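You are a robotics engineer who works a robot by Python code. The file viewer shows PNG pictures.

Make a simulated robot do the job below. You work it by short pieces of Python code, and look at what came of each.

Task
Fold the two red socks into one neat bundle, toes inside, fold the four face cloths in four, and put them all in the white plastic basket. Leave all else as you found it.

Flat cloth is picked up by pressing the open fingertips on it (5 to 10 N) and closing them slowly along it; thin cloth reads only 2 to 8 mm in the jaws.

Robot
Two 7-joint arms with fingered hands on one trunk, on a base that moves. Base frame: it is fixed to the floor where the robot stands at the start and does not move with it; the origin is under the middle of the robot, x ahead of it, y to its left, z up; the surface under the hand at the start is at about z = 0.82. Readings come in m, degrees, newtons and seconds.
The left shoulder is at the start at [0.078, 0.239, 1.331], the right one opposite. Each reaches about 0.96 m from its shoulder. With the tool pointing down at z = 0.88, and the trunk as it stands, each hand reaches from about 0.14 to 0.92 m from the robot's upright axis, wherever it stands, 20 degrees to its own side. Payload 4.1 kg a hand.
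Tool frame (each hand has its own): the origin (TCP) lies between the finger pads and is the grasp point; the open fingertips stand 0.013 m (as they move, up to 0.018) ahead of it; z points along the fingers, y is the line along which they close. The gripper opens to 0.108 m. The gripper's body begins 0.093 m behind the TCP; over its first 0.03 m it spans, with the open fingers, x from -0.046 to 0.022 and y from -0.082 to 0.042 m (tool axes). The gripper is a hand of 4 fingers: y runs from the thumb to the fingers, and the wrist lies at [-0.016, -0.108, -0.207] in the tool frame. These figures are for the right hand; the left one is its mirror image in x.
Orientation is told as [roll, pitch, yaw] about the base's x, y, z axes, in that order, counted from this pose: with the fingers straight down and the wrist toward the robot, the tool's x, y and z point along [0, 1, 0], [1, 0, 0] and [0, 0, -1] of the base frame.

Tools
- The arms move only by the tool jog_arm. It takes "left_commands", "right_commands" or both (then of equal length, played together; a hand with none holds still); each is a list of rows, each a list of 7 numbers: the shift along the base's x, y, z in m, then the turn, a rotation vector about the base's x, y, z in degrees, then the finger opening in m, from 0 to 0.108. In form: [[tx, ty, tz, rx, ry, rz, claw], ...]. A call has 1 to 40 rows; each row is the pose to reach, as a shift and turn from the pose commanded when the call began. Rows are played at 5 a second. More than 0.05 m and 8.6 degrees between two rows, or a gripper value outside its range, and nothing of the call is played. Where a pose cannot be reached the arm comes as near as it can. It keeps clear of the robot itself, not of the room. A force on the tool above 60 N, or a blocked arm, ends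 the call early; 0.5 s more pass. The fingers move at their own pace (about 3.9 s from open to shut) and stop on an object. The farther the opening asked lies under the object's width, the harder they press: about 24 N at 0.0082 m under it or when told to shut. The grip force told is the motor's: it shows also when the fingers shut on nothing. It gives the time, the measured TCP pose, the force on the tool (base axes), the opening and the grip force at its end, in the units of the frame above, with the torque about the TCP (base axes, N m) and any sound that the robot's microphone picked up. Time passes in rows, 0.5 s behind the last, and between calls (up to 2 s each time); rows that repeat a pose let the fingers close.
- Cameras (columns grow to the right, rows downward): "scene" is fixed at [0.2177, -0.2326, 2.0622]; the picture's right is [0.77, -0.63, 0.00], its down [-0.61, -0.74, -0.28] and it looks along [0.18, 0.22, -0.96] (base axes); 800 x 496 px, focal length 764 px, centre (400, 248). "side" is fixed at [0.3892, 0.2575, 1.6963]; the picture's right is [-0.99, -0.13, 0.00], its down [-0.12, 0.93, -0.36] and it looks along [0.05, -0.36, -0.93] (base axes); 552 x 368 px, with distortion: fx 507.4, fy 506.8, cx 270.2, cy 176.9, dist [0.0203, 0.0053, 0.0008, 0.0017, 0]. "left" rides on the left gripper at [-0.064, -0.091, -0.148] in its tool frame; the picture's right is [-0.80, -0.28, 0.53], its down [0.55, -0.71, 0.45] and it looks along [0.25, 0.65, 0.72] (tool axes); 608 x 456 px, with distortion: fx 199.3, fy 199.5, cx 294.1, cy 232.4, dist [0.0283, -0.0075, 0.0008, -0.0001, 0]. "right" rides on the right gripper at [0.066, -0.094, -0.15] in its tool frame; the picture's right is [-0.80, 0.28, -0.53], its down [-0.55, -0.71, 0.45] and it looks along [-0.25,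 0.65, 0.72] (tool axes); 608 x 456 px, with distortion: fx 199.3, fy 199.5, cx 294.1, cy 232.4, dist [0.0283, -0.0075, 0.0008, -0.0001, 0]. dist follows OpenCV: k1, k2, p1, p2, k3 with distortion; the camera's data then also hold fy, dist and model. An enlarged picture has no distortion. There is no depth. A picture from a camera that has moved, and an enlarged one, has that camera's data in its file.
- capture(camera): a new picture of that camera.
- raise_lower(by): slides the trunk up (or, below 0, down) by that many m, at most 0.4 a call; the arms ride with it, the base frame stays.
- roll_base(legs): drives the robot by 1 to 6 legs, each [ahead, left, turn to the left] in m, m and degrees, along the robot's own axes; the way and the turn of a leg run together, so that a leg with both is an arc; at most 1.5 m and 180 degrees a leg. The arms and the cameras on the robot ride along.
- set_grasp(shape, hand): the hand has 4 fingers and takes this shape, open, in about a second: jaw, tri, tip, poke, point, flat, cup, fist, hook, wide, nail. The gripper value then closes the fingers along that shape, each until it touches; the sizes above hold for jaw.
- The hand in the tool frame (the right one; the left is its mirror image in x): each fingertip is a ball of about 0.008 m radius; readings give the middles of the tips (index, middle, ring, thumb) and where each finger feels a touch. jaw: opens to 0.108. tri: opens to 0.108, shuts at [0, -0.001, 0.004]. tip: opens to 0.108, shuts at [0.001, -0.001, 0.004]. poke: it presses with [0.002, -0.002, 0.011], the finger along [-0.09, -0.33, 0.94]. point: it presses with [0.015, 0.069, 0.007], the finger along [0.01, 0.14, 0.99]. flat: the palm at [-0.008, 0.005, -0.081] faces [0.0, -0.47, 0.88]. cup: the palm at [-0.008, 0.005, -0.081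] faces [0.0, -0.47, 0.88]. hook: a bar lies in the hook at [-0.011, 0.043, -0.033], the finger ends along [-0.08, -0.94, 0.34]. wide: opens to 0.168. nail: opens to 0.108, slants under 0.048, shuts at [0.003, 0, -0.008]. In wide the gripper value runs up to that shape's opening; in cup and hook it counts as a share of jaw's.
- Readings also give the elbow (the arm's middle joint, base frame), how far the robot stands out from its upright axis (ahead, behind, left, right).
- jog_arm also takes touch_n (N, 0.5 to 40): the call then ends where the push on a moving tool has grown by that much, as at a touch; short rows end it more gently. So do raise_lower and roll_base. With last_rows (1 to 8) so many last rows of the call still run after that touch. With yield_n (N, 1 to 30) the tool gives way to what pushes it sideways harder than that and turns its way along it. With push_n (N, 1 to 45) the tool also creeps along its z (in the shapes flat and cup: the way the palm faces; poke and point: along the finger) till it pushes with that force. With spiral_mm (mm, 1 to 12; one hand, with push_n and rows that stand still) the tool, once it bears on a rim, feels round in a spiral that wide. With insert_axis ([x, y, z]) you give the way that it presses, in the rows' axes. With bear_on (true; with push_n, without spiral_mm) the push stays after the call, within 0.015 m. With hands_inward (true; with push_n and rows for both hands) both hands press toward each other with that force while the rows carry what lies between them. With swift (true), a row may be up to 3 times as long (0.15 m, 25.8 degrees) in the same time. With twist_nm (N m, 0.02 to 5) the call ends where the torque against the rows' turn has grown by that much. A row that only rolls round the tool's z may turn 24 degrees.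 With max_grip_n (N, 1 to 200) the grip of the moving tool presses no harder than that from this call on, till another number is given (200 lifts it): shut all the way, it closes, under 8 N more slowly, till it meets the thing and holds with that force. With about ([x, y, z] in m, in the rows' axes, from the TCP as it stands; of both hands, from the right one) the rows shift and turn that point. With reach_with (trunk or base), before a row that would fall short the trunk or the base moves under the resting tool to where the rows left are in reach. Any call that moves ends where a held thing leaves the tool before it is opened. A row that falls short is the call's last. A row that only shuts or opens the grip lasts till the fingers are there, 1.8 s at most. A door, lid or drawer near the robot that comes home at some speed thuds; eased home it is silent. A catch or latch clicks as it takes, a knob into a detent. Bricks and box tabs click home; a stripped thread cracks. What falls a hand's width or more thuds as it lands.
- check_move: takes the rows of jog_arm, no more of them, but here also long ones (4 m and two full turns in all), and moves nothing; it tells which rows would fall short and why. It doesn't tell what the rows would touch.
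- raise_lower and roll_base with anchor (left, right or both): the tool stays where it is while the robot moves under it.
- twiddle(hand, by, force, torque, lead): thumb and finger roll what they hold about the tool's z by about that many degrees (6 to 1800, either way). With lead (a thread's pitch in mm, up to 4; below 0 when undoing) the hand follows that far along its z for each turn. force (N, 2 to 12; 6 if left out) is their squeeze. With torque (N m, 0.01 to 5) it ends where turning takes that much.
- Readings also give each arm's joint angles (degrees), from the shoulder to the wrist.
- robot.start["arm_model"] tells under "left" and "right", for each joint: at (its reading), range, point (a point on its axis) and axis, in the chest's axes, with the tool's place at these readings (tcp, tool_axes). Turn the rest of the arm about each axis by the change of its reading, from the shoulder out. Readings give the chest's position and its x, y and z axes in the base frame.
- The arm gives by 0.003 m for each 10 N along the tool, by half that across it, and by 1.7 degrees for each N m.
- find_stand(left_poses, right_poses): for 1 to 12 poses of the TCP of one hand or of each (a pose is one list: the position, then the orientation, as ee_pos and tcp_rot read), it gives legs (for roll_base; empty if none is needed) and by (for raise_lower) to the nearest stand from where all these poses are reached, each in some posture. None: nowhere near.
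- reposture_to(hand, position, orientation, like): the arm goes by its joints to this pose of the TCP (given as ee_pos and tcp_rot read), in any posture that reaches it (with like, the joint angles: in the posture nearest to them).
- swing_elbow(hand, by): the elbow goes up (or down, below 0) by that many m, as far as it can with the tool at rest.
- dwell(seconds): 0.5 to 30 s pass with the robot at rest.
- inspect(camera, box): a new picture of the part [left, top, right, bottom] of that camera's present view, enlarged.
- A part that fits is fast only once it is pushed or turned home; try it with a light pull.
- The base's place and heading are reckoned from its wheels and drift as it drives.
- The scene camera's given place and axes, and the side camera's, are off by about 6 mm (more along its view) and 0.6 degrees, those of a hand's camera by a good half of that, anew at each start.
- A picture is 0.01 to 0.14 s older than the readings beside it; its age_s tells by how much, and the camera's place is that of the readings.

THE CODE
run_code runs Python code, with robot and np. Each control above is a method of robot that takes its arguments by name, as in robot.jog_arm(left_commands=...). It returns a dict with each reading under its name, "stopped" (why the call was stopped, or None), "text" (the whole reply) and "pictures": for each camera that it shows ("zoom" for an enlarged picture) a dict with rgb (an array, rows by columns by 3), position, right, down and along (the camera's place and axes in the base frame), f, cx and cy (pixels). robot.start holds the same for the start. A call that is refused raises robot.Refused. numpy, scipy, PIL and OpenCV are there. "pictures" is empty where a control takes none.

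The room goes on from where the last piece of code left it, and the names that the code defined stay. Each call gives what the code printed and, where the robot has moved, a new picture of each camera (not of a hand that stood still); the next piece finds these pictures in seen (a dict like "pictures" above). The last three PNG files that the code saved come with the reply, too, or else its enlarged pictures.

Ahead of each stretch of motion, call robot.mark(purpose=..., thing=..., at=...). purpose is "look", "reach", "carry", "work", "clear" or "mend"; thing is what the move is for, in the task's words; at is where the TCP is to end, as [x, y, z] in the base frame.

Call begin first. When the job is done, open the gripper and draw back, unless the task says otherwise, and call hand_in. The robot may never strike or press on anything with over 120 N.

Request:
begin()

```text
The code runs in /workdir/runs/start0.
t: 0.0
left_ee_pos: [0.6188, 0.2643, 0.9827]
left_tcp_rot: [0.0, 0.1, 0.0]
left_force: [0.0, 0.0, 0.0]
left_ft_torque: [0.0, 0.0, 0.0]
left_width: 0.1078
left_finger_force: 0.1
left_shape: jaw
left_fingertips: [[-0.0092, 0.0608, 0.0035], [0.0108, 0.0622, 0.0041], [0.0285, 0.0621, -0.0005], [0.0076, -0.061, 0.0023]]
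left_joint angles: [20.0, 22.2, -14.4, 115.7, 13.2, -92.9, 26.9]
left_elbow: [0.237, 0.366, 1.005]
right_ee_pos: [0.5381, -0.1628, 1.0204]
right_tcp_rot: [0.0, 0.1, 0.0]
right_force: [0.0, 0.0, 0.0]
right_ft_torque: [0.0, 0.0, 0.0]
right_width: 0.1078
right_finger_force: 0.0
right_shape: jaw
right_fingertips: [[0.0087, 0.0607, 0.004], [-0.0101, 0.062, 0.0037], [-0.0279, 0.0619, 0.0], [-0.0068, -0.0613, 0.0016]]
right_joint angles: [32.2, 42.7, -48.4, 134.5, 20.1, -99.0, 69.2]
right_elbow: [0.289, -0.461, 1.098]
trunk travel left (down, up): [-0.836, 0.104]
robot x, y, heading: [0.001, 0.0007, -0.1]
stands out: [0.7, 0.29, 0.44, 0.54]
chest position: [0.0046, -0.0001, 1.3291]
chest axes: [[1.0, 0.0, -0.0035], [0.0, 1.0, 0.0001], [0.0035, -0.0001, 1.0]]
at 0 s; pictures: scene, right, left, side
```

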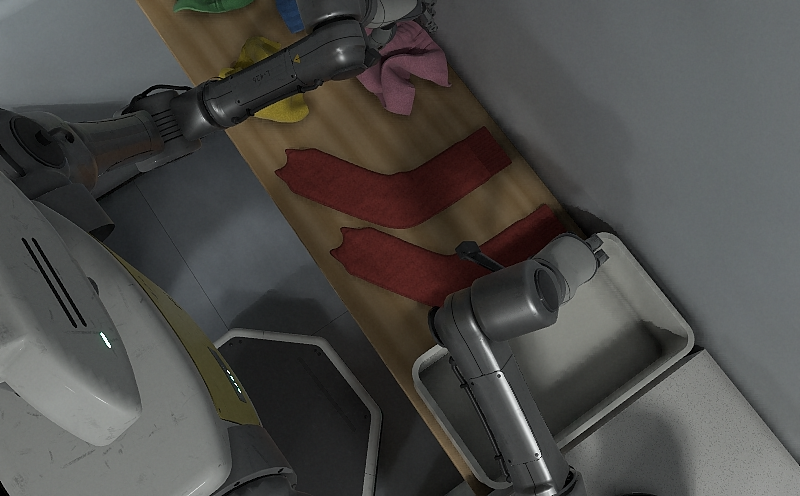

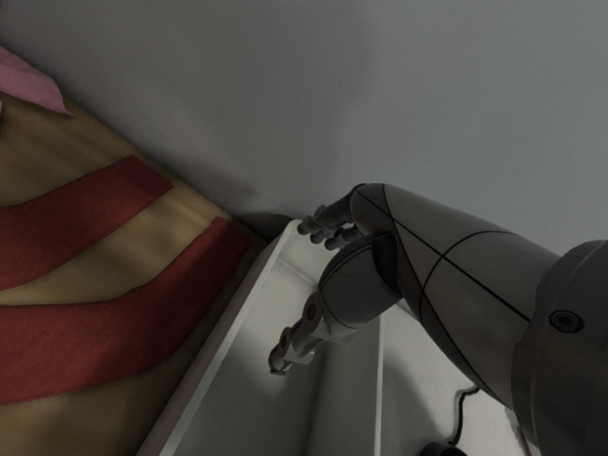

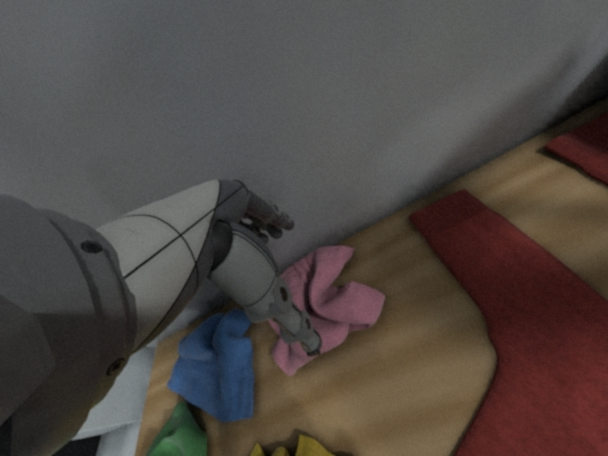

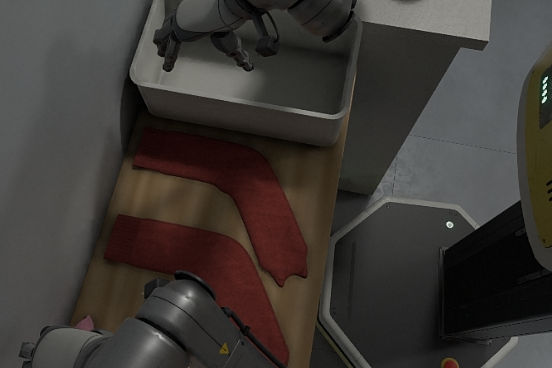

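```python
import cv2, json
from PIL import Image
print(robot.start.keys())
for k,v in robot.start['pictures'].items():
    print(k, {kk:(vv if kk!='rgb' else vv.shape) for kk,vv in v.items()})
print(robot.start['arm_model'])
print(robot.start['text'] if 'text' in robot.start else '')
def save(img,name,scale=1,gamma=1.0):
    im=np.asarray(img).astype(np.float32)/255
    im=(im**gamma*255).clip(0,255).astype(np.uint8)
    if scale!=1: im=cv2.resize(im,None,fx=scale,fy=scale,interpolation=cv2.INTER_CUBIC)
    Image.fromarray(im).save(name)
save(robot.start['pictures']['scene']['rgb'],'a.png',2,0.65)
save(robot.start['pictures']['left']['rgb'],'b.png',2,0.65)
save(robot.start['pictures']['side']['rgb'],'c.png',2,0.65)
```

```text
dict_keys(['stopped', 'text', 't', 'left_ee_pos', 'left_tcp_rot', 'left_force', 'left_ft_torque', 'left_width', 'left_finger_force', 'left_shape', 'left_fingertips', 'left_joint angles', 'left_elbow', 'right_ee_pos', 'right_tcp_rot', 'right_force', 'right_ft_torque', 'right_width', 'right_finger_force', 'right_shape', 'right_fingertips', 'right_joint angles', 'right_elbow', 'trunk travel left (down, up)', 'robot x, y, heading', 'stands out', 'chest position', 'chest axes', 'pictures', 'arm_model'])
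scene {'position': array([ 0.2177, -0.2326,  2.0622]), 'right': array([ 0.7728, -0.6346,  0.    ]), 'down': array([-0.6085, -0.741 , -0.2842]), 'along': array([ 0.1803,  0.2196, -0.9588]), 'f': 764.3, 'cx': 400.0, 'cy': 248.0, 'age_s': 0.111, 'rgb': (496, 800, 3)}
right {'position': array([ 0.4449, -0.0971,  1.1706]), 'right': array([ 0.2838, -0.7976,  0.5323]), 'down': array([-0.7059, -0.5494, -0.447 ]), 'along': array([ 0.649 , -0.2489, -0.7189]), 'f': 199.3, 'cx': 294.1, 'cy': 232.4, 'fy': 199.5, 'dist': array([ 0.0283, -0.0075,  0.0008, -0.0001,  0.    ]), 'model': 'radial', 'age_s': 0.105, 'rgb': (456, 608, 3)}
left {'position': array([0.5275, 0.1997, 1.13  ]), 'right': array([-0.2829, -0.7981, -0.5321]), 'down': array([-0.7059,  0.5487, -0.4478]), 'along': array([ 0.6493,  0.249 , -0.7186]), 'f': 199.3, 'cx': 294.1, 'cy': 232.4, 'fy': 199.5, 'dist': array([ 0.0283, -0.0075,  0.0008, -0.0001,  0.    ]), 'model': 'radial', 'age_s': 0.1, 'rgb': (456, 608, 3)}
side {'position': array([0.3892, 0.2575, 1.6963]), 'right': array([-0.9919, -0.1268,  0.    ]), 'down': array([-0.1184,  0.9262, -0.3581]), 'along': array([ 0.0454, -0.3552, -0.9337]), 'f': 507.4, 'cx': 270.2, 'cy': 176.9, 'fy': 506.8, 'dist': array([0.0203, 0.0053, 0.0008, 0.0017, 0.    ]), 'model': 'radial', 'age_s': 0.118, 'rgb': (368, 552, 3)}
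{'left': {'at': [19.96, 22.16, -14.45, 115.69, 13.21, -92.86, 26.95], 'range': [[-66.0, 170.0], [-23.0, 147.0], [-147.0, 147.0], [2.0, 144.0], [-164.0, 164.0], [-115.0, 115.0], [-172.0, 172.0]], 'point': [[0.0654, 0.1658, 0.0005], [0.0728, 0.239, 0.0018], [0.1122, 0.2803, -0.0979], [0.2331, 0.3662, -0.3233], [0.3269, 0.3242, -0.2837], [0.5025, 0.2807, -0.1356], [0.5359, 0.2807, -0.1793]], 'axis': [[0.001, -0.9554, -0.2954], [0.9388, -0.1009, 0.3294], [-0.3431, -0.3595, 0.8678], [-0.2043, -0.8732, -0.4425], [-0.6775, 0.4524, -0.5799], [-0.3603, -0.8915, -0.2745], [-0.6065, 0.0003, 0.7951]], 'slides': [False, False, False, False, False, False, False], 'tcp': [0.612, 0.2644, -0.3419], 'tool_axes': [[0.0, 1.0, -0.0004], [1.0, 0.0, 0.0059], [0.0059, -0.0004, -1.0]]}, 'right': {'at': [32.19, 42.67, -48.38, 134.49, 20.07, -98.96, 69.19], 'range': [[-66.0, 170.0], [-23.0, 147.0], [-147.0, 147.0], [2.0, 144.0], [-164.0, 164.0], [-115.0, 115.0], [-172.0, 172.0]], 'point': [[0.0654, -0.1656, 0.0005], [0.077, -0.2382, 0.0038], [0.1324, -0.3113, -0.0652], [0.285, -0.4609, -0.2301], [0.3317, -0.3629, -0.2107], [0.4216, -0.1788, -0.0983], [0.455, -0.1788, -0.142]], 'axis': [[-0.001, -0.9553, 0.2956], [-0.8445, -0.1575, -0.5119], [0.483, -0.6368, -0.601], [0.4777, -0.3836, 0.7904], [0.185, 0.9234, 0.3363], [0.7434, -0.3553, 0.5667], [0.6061, -0.0004, -0.7954]], 'slides': [False, False, False, False, False, False, False], 'tcp': [0.531, -0.1627, -0.3046], 'tool_axes': [[0.0002, 1.0, -0.0003], [1.0, -0.0002, 0.0054], [0.0054, -0.0003, -1.0]]}}
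t: 0.0
left_ee_pos: [0.6188, 0.2643, 0.9827]
left_tcp_rot: [0.0, 0.1, 0.0]
left_force: [0.0, 0.0, 0.0]
left_ft_torque: [0.0, 0.0, 0.0]
left_width: 0.1078
left_finger_force: 0.1
left_shape: jaw
left_fingertips: [[-0.0092, 0.0608, 0.0035], [0.0108, 0.0622, 0.0041], [0.0285, 0.0621, -0.0005], [0.0076, -0.061, 0.0023]]
left_joint angles: [20.0, 22.2, -14.4, 115.7, 13.2, -92.9, 26.9]
left_elbow: [0.237, 0.366, 1.005]
right_ee_pos: [0.5381, -0.1628, 1.0204]
right_tcp_rot: [0.0, 0.1, 0.0]
right_force: [0.0, 0.0, 0.0]
right_ft_torque: [0.0, 0.0, 0.0]
right_width: 0.1078
right_finger_force: 0.0
right_shape: jaw
right_fingertips: [[0.0087, 0.0607, 0.004], [-0.0101, 0.062, 0.0037], [-0.0279, 0.0619, 0.0], [-0.0068, -0.0613, 0.0016]]
right_joint angles: [32.2, 42.7, -48.4, 134.5, 20.1, -99.0, 69.2]
right_elbow: [0.289, -0.461, 1.098]
trunk travel left (down, up): [-0.836, 0.104]
robot x, y, heading: [0.001, 0.0007, -0.1]
stands out: [0.7, 0.29, 0.44, 0.54]
chest position: [0.0046, -0.0001, 1.3291]
chest axes: [[1.0, 0.0, -0.0035], [0.0, 1.0, 0.0001], [0.0035, -0.0001, 1.0]]
at 0 s; pictures: a.png, b.png, c.png
```

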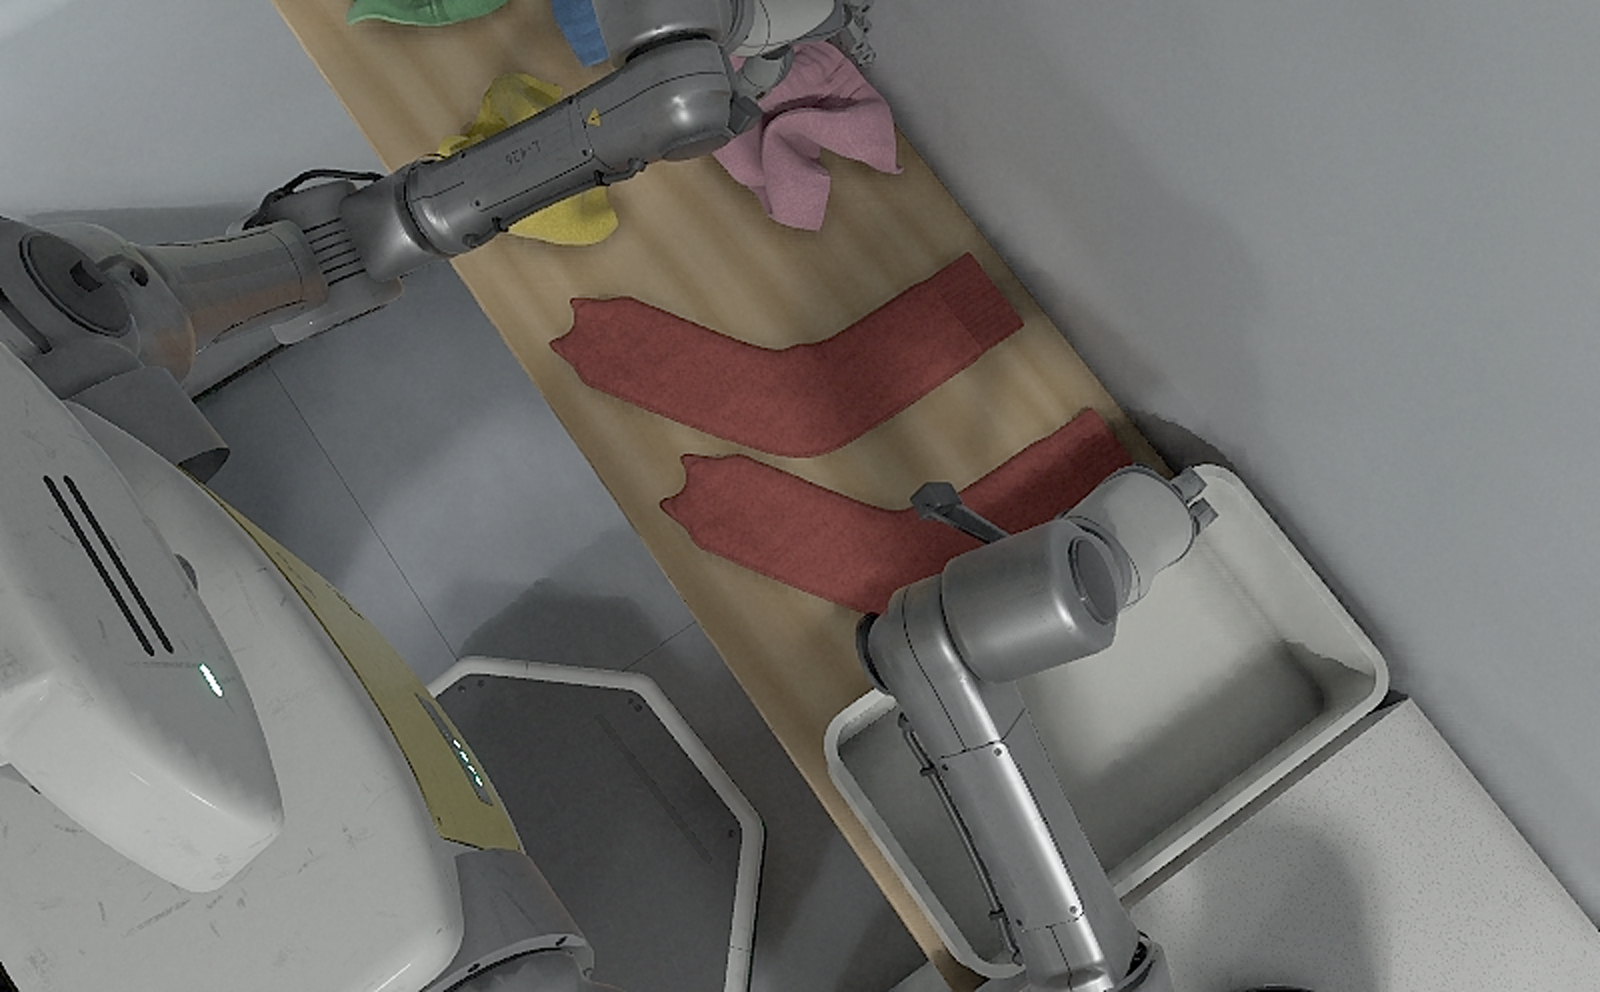

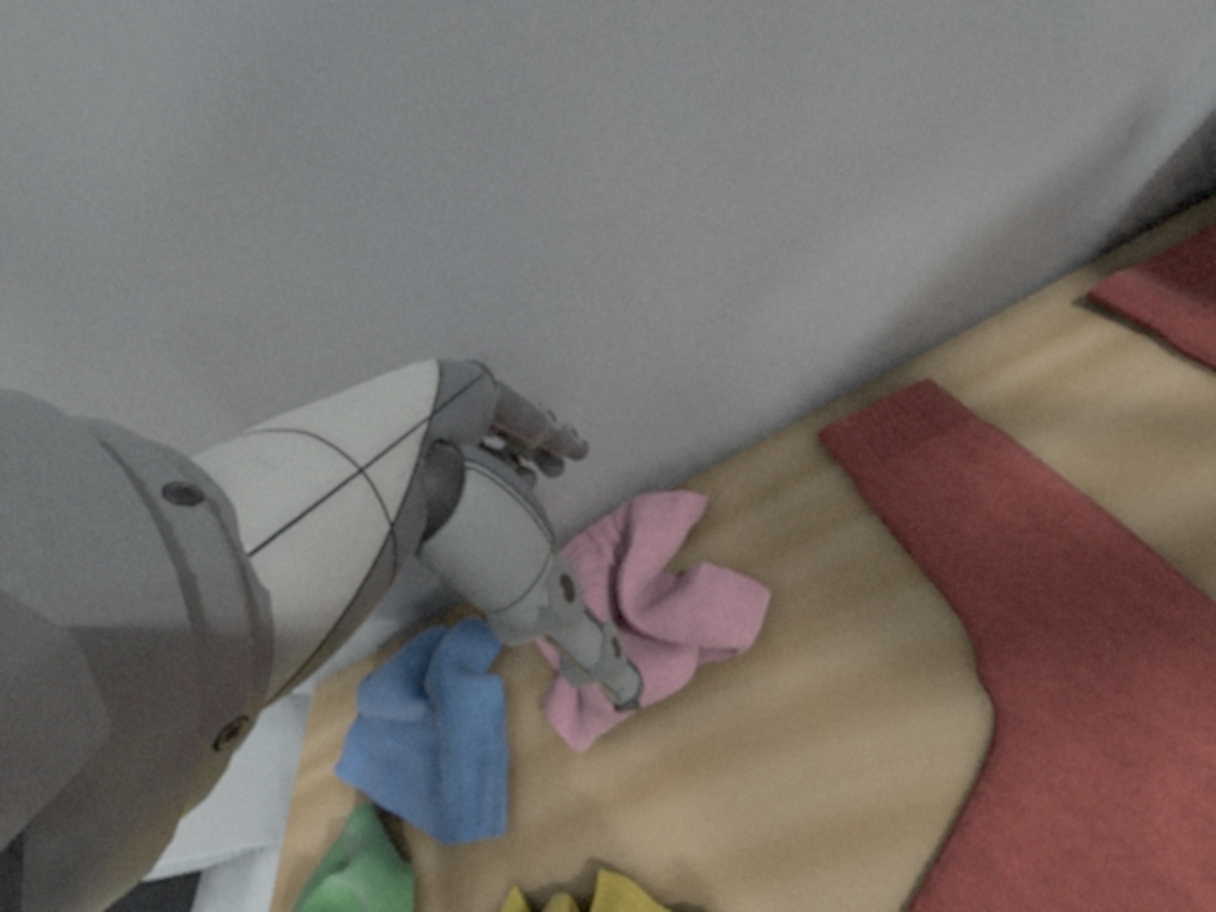

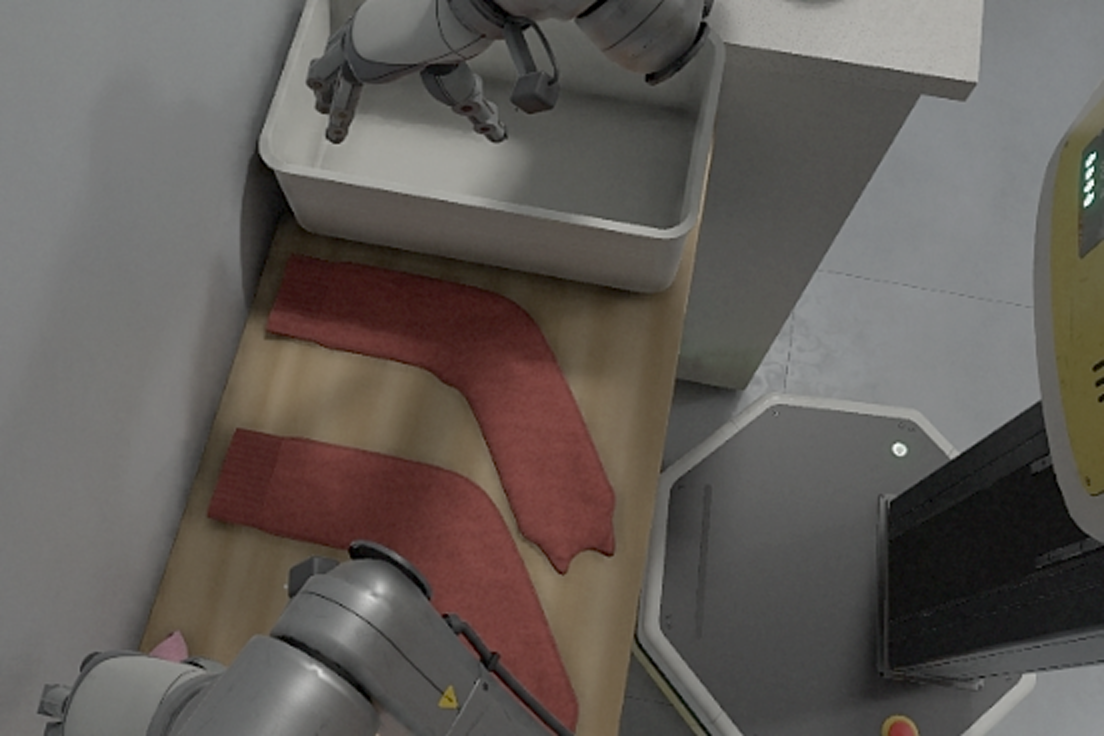

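```python
from scipy.spatial.transform import Rotation as Rot
from PIL import ImageDraw
def proj(cam,P):
    P=np.asarray(P,float); d=P-cam['position']
    z=d@cam['along']; x=(d@cam['right'])/z; y=(d@cam['down'])/z
    if 'dist' in cam and cam['dist'] is not None:
        k1,k2,p1,p2,k3=cam['dist']; r2=x*x+y*y
        r2c=np.minimum(r2,4.5)
        rad=1+k1*r2c+k2*r2c**2+k3*r2c**3
        x,y=x*rad+2*p1*x*y+p2*(r2+2*x*x), y*rad+p1*(r2+2*y*y)+2*p2*x*y
    u=cam['f']*x+cam['cx']; v=cam.get('fy',cam['f'])*y+cam['cy']
    u=np.where(z>0.01,u,-1e4); v=np.where(z>0.01,v,-1e4)
    return np.stack([u,v],-1)
def ray(cam,u,v):
    x=(u-cam['cx'])/cam['f']; y=(v-cam['cy'])/cam.get('fy',cam['f'])
    if 'dist' in cam and cam['dist'] is not None:
        K=np.array([[cam['f'],0,cam['cx']],[0,cam.get('fy',cam['f']),cam['cy']],[0,0,1.]])
        x,y=cv2.undistortPointsIter(np.array([[[u,v]]],float),K,np.array(cam['dist'],float),None,None,(3,50,1e-9))[0,0]
    d=cam['along']+x*cam['right']+y*cam['down']
    return d/np.linalg.norm(d)
def bp(cam,u,v,z=0.82):
    d=ray(cam,u,v); t=(z-cam['position'][2])/d[2]
    return cam['position']+t*d
def tri(obs):
    A=np.zeros((3,3));b=np.zeros(3)
    for cam,u,v in obs:
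        d=ray(cam,u,v);M=np.eye(3)-np.outer(d,d);A+=M;b+=M@cam['position']
    P=np.linalg.solve(A,b)
    return P,[np.round(proj(c,P)-[u,v],1) for c,u,v in obs]
def ortho(cam,name=None,xr=(0.2,0.8),yr=(-0.5,0.7),z=0.82,res=0.001,gamma=0.65,grid=0.05,pts=None):
    # picture: up=+x, left=+y
    xs=np.arange(xr[1],xr[0],-res); ys=np.arange(yr[1],yr[0],-res)
    X,Y=np.meshgrid(xs,ys,indexing='ij')
    uv=proj(cam,np.stack([X,Y,np.full_like(X,z)],-1)).astype(np.float32)
    im=cv2.remap(np.asarray(cam['rgb']),uv[...,0],uv[...,1],cv2.INTER_CUBIC)
    im=((im/255.)**gamma*255).astype(np.uint8)
    raw=im.copy()
    if grid:
        ov=im.copy()
        for x in np.arange(np.ceil(xr[0]/grid)*grid,xr[1],grid):
            r=int(round((xr[1]-x)/res)); cv2.line(ov,(0,r),(im.shape[1],r),(255,255,255),1)
        for y in np.arange(np.ceil(yr[0]/grid)*grid,yr[1],grid):
            c=int(round((yr[1]-y)/res)); cv2.line(ov,(c,0),(c,im.shape[0]),(255,255,255),1)
        im=cv2.addWeighted(ov,0.25,im,0.75,0)
        for x in np.arange(np.ceil(xr[0]/grid)*grid,xr[1],grid):
            r=int(round((xr[1]-x)/res)); cv2.putText(im,'%.2f'%x,(0,r-2),cv2.FONT_HERSHEY_SIMPLEX,0.4,(255,255,0),1,cv2.LINE_AA)
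        for y in np.arange(np.ceil(yr[0]/grid)*grid,yr[1],grid):
            c=int(round((yr[1]-y)/res)); cv2.putText(im,'%.2f'%y,(c-14,im.shape[0]-4),cv2.FONT_HERSHEY_SIMPLEX,0.4,(0,255,255),1,cv2.LINE_AA)
    if pts is not None:
        for p in pts:
            cv2.circle(im,(int(round((yr[1]-p[1])/res)),int(round((xr[1]-p[0])/res))),4,(0,255,0),1,cv2.LINE_AA)
    if name: Image.fromarray(im).save(name)
    return im
S0=robot.start['pictures']
ortho(S0['scene'],'a.png',res=0.0008)
ortho(S0['side'],'b.png',res=0.0008)
ortho(S0['left'],'c.png',res=0.0008)
```

```text
at 0 s; pictures: a.png, b.png, c.png
```

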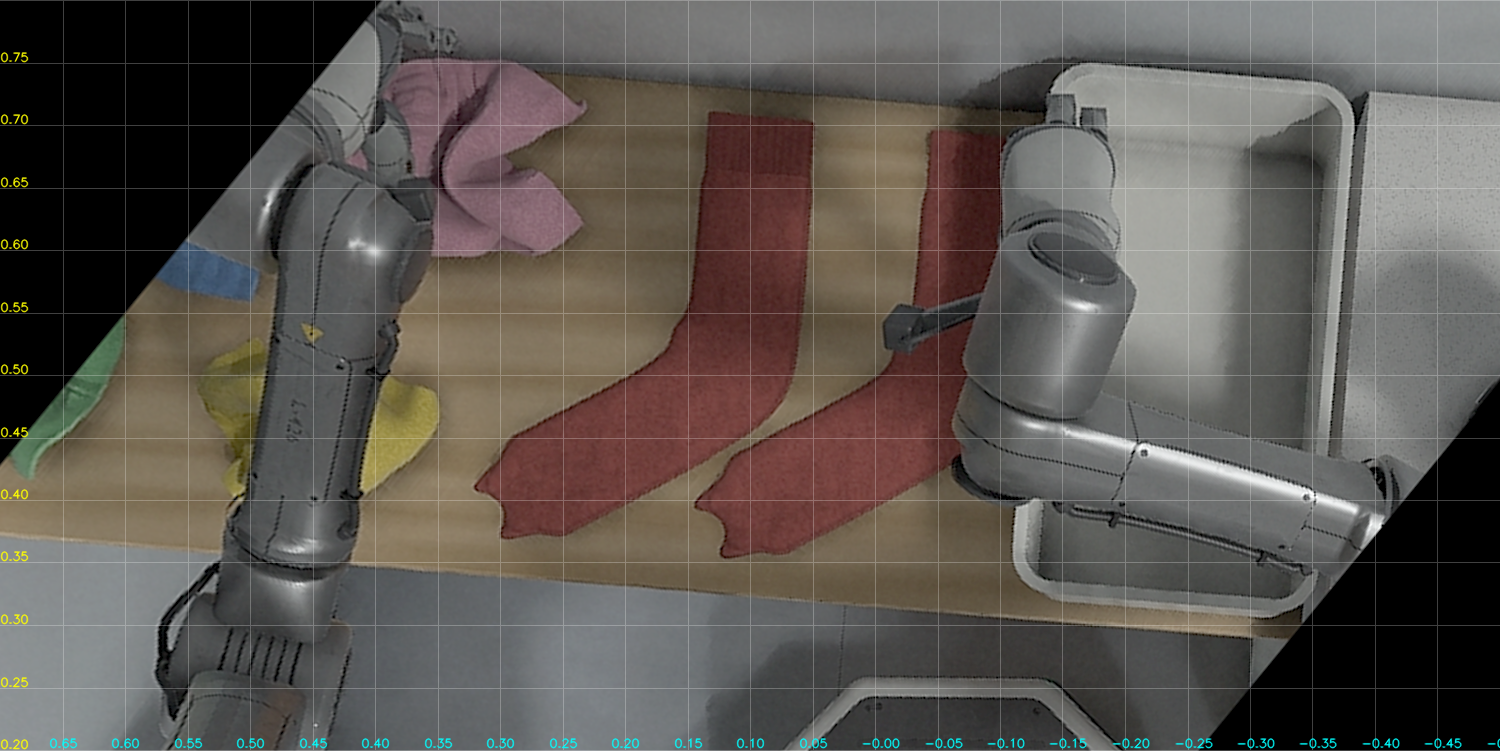

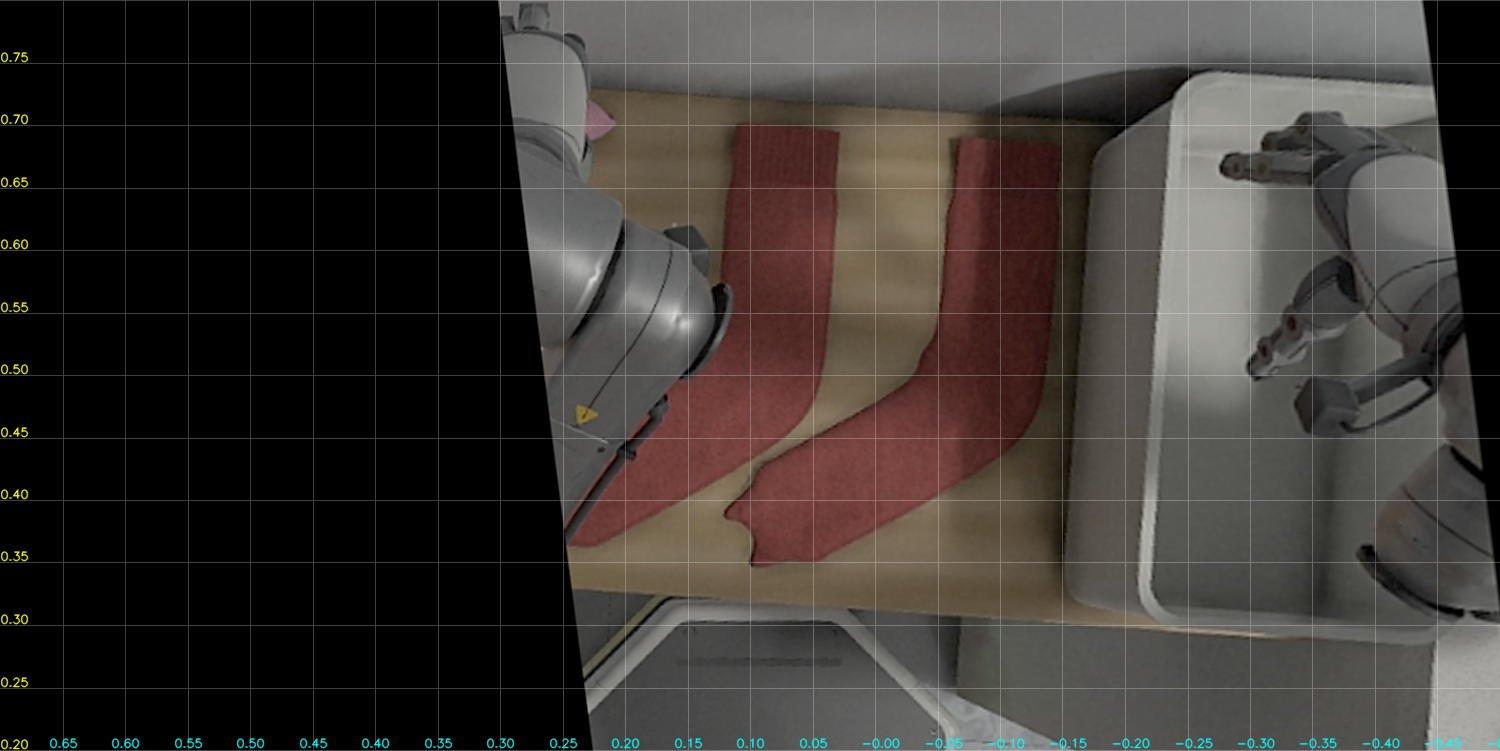

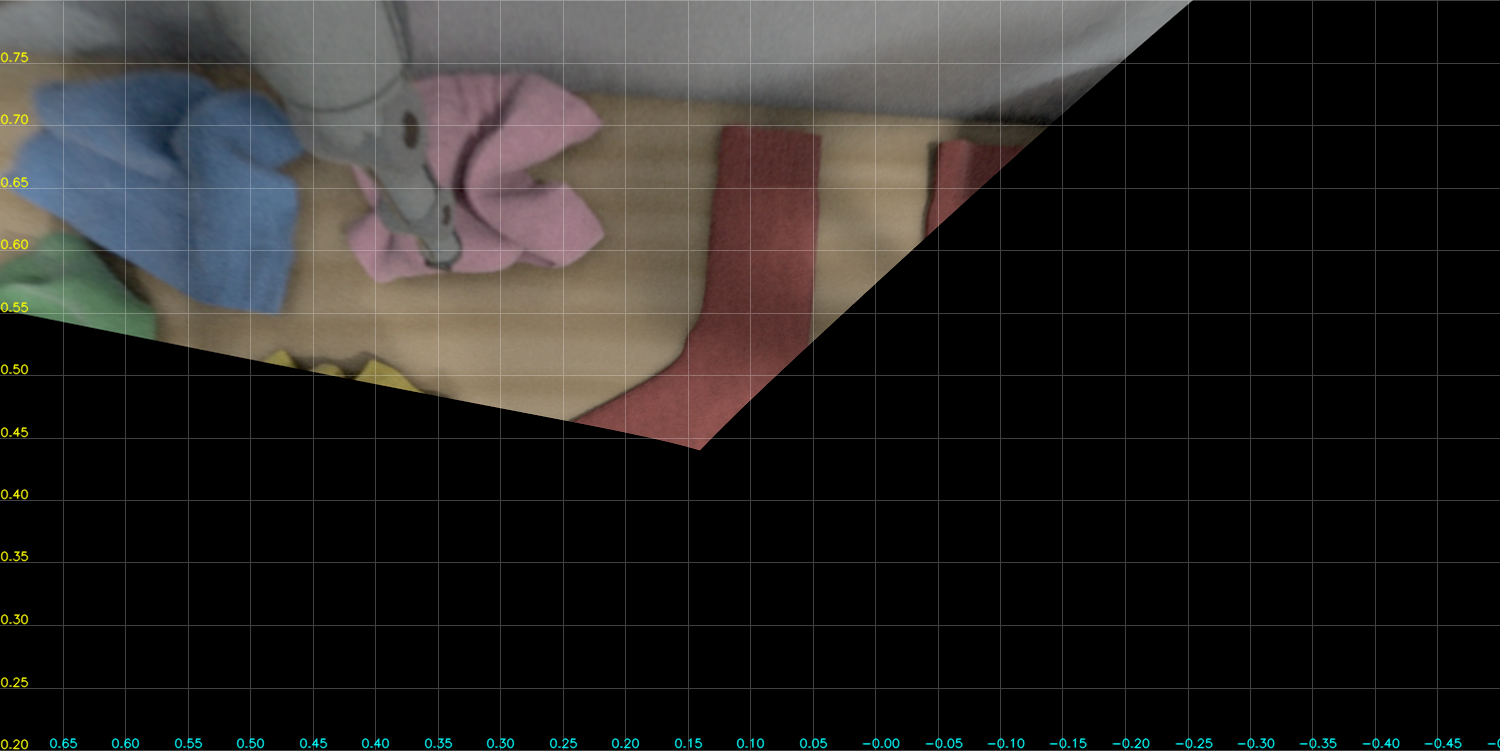

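```python
r=robot.inspect(camera='scene',box=[260,110,600,320]); Z1=r['pictures']['zoom']; print({k:(v if k!='rgb' else v.shape) for k,v in Z1.items()})
save(Z1['rgb'],'a.png',1.5,0.6)
r=robot.inspect(camera='scene',box=[160,0,480,150]); Z2=r['pictures']['zoom']; print({k:(v if k!='rgb' else v.shape) for k,v in Z2.items()})
save(Z2['rgb'],'b.png',1.5,0.6)
r=robot.inspect(camera='left',box=[120,220,420,456]); Z3=r['pictures']['zoom']; print({k:(v if k!='rgb' else v.shape) for k,v in Z3.items()})
save(Z3['rgb'],'c.png',1.5,0.6)
print(r['text'])
```

```text
{'position': array([ 0.2177, -0.2326,  2.0622]), 'right': array([ 0.7728, -0.6346,  0.    ]), 'down': array([-0.6085, -0.741 , -0.2842]), 'along': array([ 0.1803,  0.2196, -0.9588]), 'f': 1798.5, 'cx': 329.4, 'cy': 325.6, 'age_s': 0.111, 'rgb': (496, 800, 3)}
{'position': array([ 0.2177, -0.2326,  2.0622]), 'right': array([ 0.7728, -0.6346,  0.    ]), 'down': array([-0.6085, -0.741 , -0.2842]), 'along': array([ 0.1803,  0.2196, -0.9588]), 'f': 1910.9, 'cx': 600.0, 'cy': 620.0, 'age_s': 0.111, 'rgb': (496, 800, 3)}
{'position': array([0.5275, 0.1997, 1.13  ]), 'right': array([-0.2829, -0.7981, -0.5321]), 'down': array([-0.7059,  0.5487, -0.4478]), 'along': array([ 0.6493,  0.249 , -0.7186]), 'f': 393.5, 'cx': 349.8, 'cy': 24.5, 'age_s': 0.1, 'rgb': (454, 608, 3)}
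1.97 times; it has an f, cx and cy of its own
at 0 s; pictures: a.png, b.png, c.png
```

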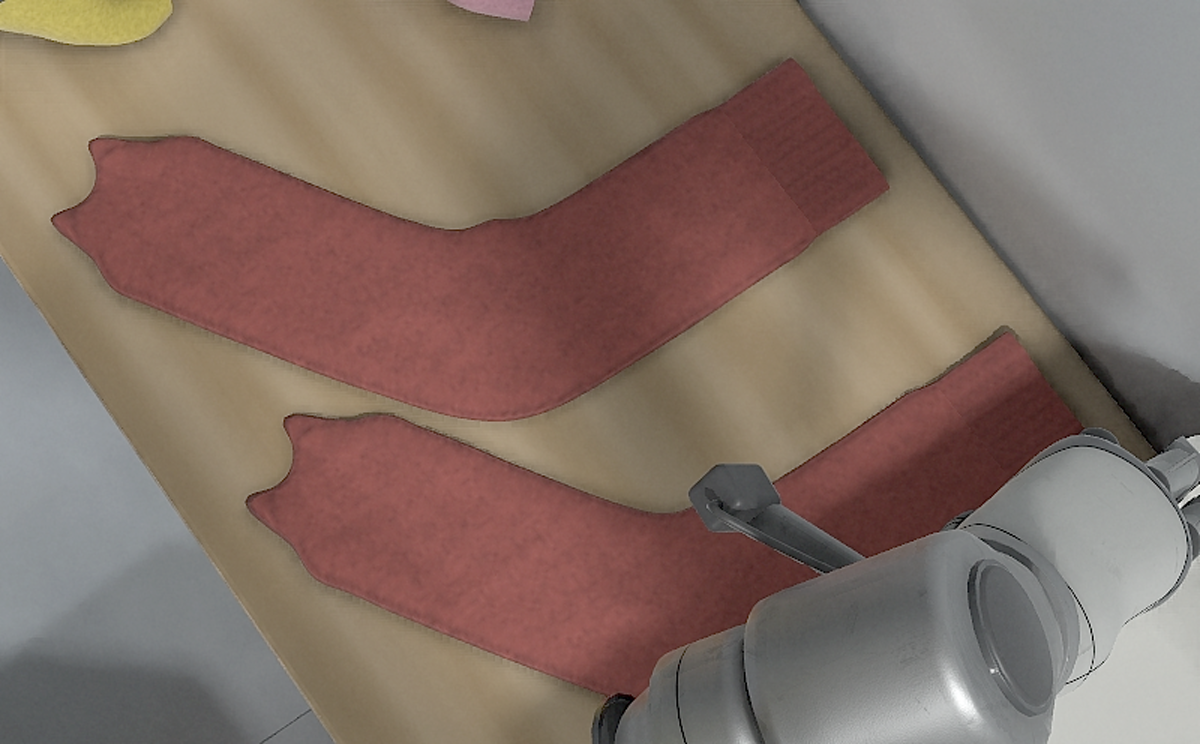

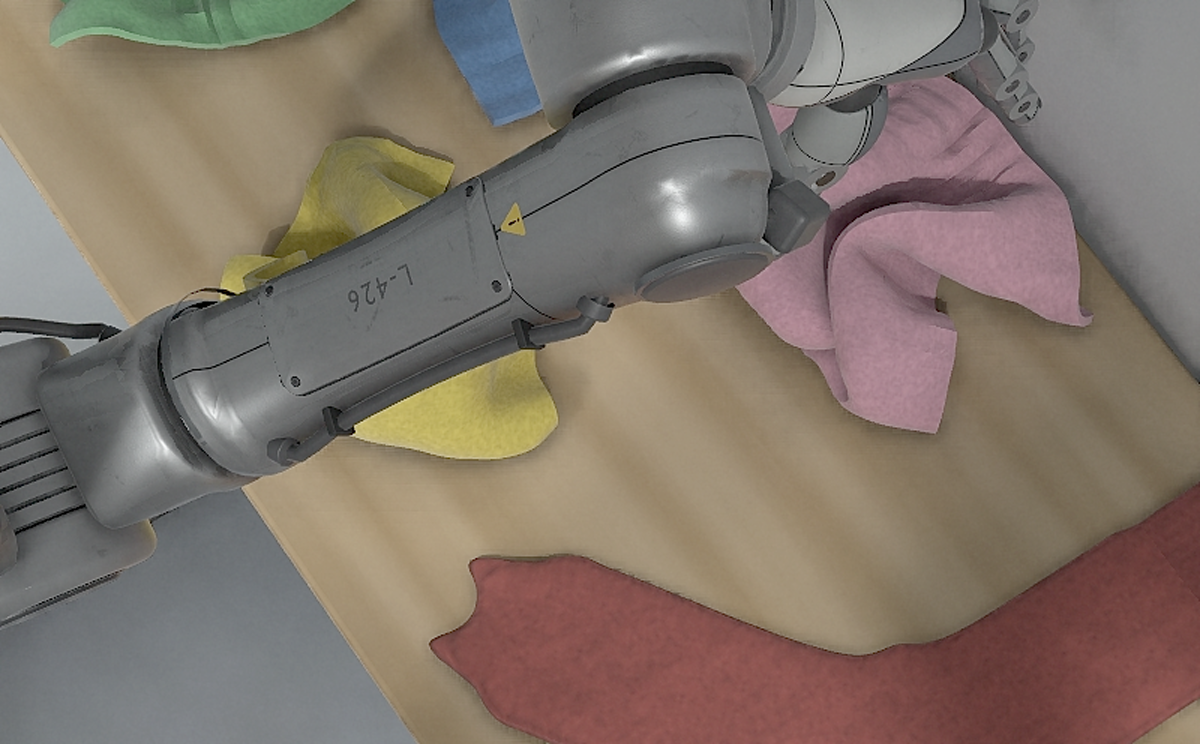

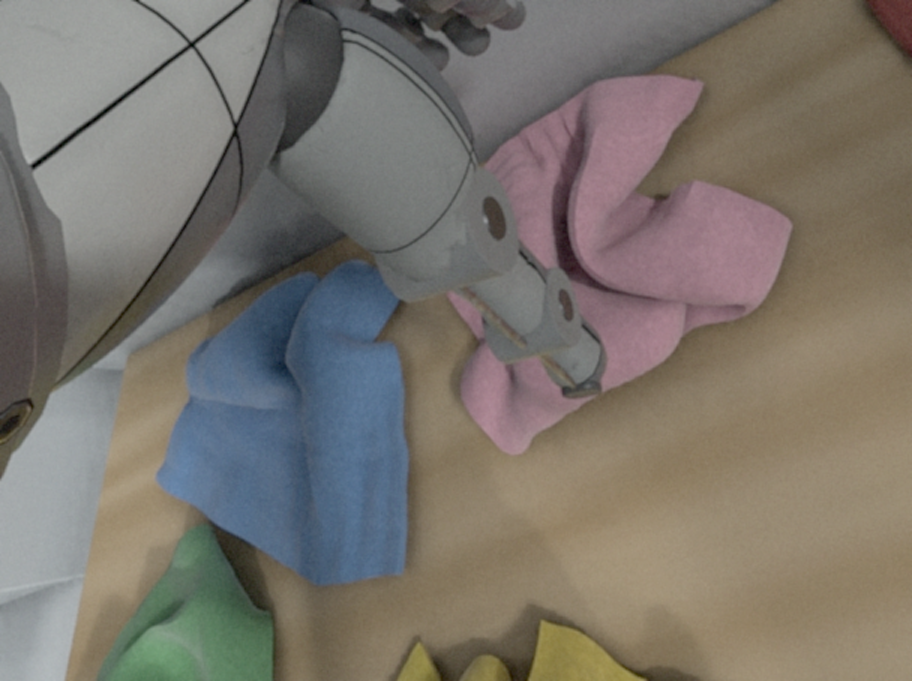

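```python
R0=np.array([[0,1,0],[1,0,0],[0,0,-1.]]).T
def Rt(rpy): return Rot.from_euler('xyz',rpy,degrees=True).as_matrix()@R0
def tips(st,h):
    return np.array(st[h+'_ee_pos'])+np.array(st[h+'_fingertips'])@Rt(st[h+'_tcp_rot']).T
ST=robot.start
def zoom(cam,box):
    return robot.inspect(camera=cam,box=[int(b) for b in box])['pictures']['zoom']
def show(cam,name,pts=None,scale=1.5,gamma=0.6,grid=50):
    im=np.asarray(cam['rgb']).astype(np.float32)/255
    im=(im**gamma*255).clip(0,255).astype(np.uint8)
    im=cv2.resize(im,None,fx=scale,fy=scale,interpolation=cv2.INTER_CUBIC)
    if pts is not None:
        for i,p in enumerate(pts):
            u,v=proj(cam,p); c=(int(round((u+.5)*scale-.5)),int(round((v+.5)*scale-.5)))
            cv2.drawMarker(im,c,(0,255,0),cv2.MARKER_CROSS,10,1); cv2.putText(im,str(i),(c[0]+5,c[1]-5),0,0.4,(0,255,0),1)
    if name: Image.fromarray(im).save(name)
    return im
print(tips(ST,'right'),tips(ST,'left'))
Za=zoom('side',[140,0,290,100]); show(Za,'a.png',tips(ST,'right'),2)
Zb=zoom('scene',[350,0,483,83]); show(Zb,'b.png',tips(ST,'left'),1.5)
Zc=zoom('side',[80,100,380,300]); show(Zc,'c.png',None,2)
```

```text
[[ 0.59879293 -0.1541      1.01629406]
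 [ 0.60009345 -0.1729      1.0165918 ]
 [ 0.59999991 -0.1907      1.02029196]
 [ 0.4767973  -0.1696      1.01890699]] [[0.6795938  0.2551     0.97909389]
 [0.68099275 0.2751     0.97849145]
 [0.68090078 0.2928     0.98309161]
 [0.55779608 0.2719     0.98050647]]
at 0 s; pictures: a.png, b.png, c.png
```

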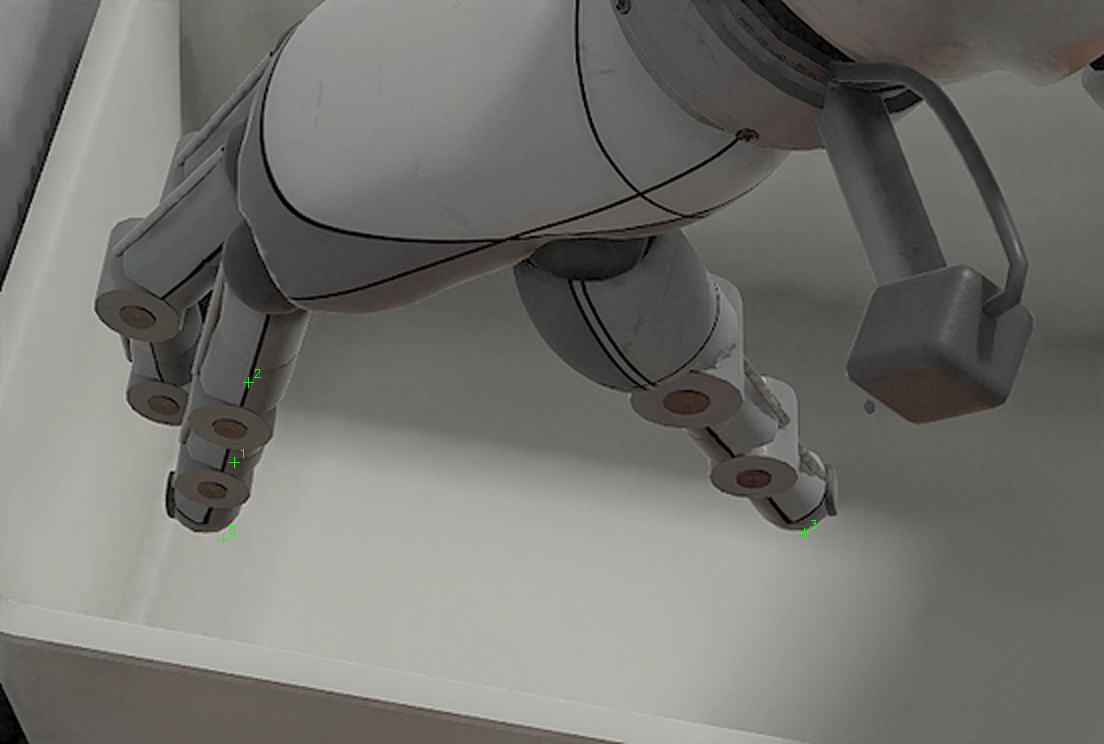

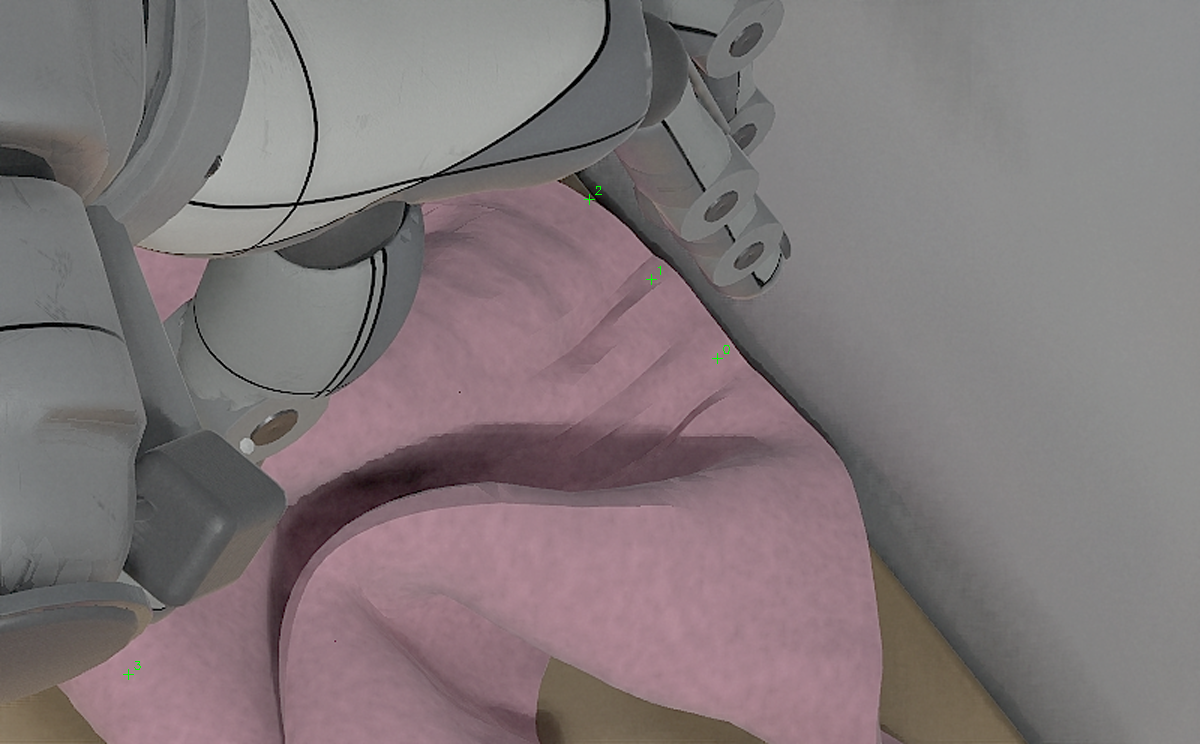

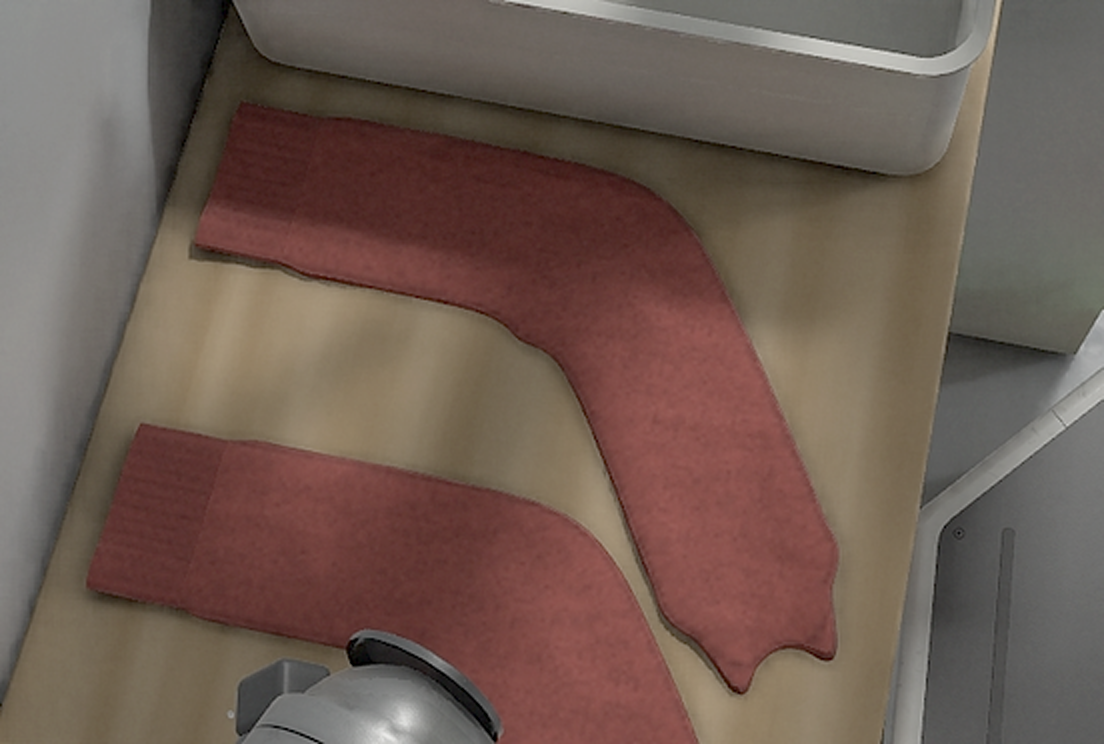

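```python
Zd=zoom('right',[0,60,400,400]); show(Zd,'a.png',tips(ST,'right'),2)
Ze=zoom('left',[260,100,608,361]); show(Ze,'b.png',tips(ST,'left'),2)
Zf=zoom('scene',[400,210,720,496]); show(Zf,'c.png',None,1.5)
```

```text
at 0 s; pictures: a.png, b.png, c.png
```

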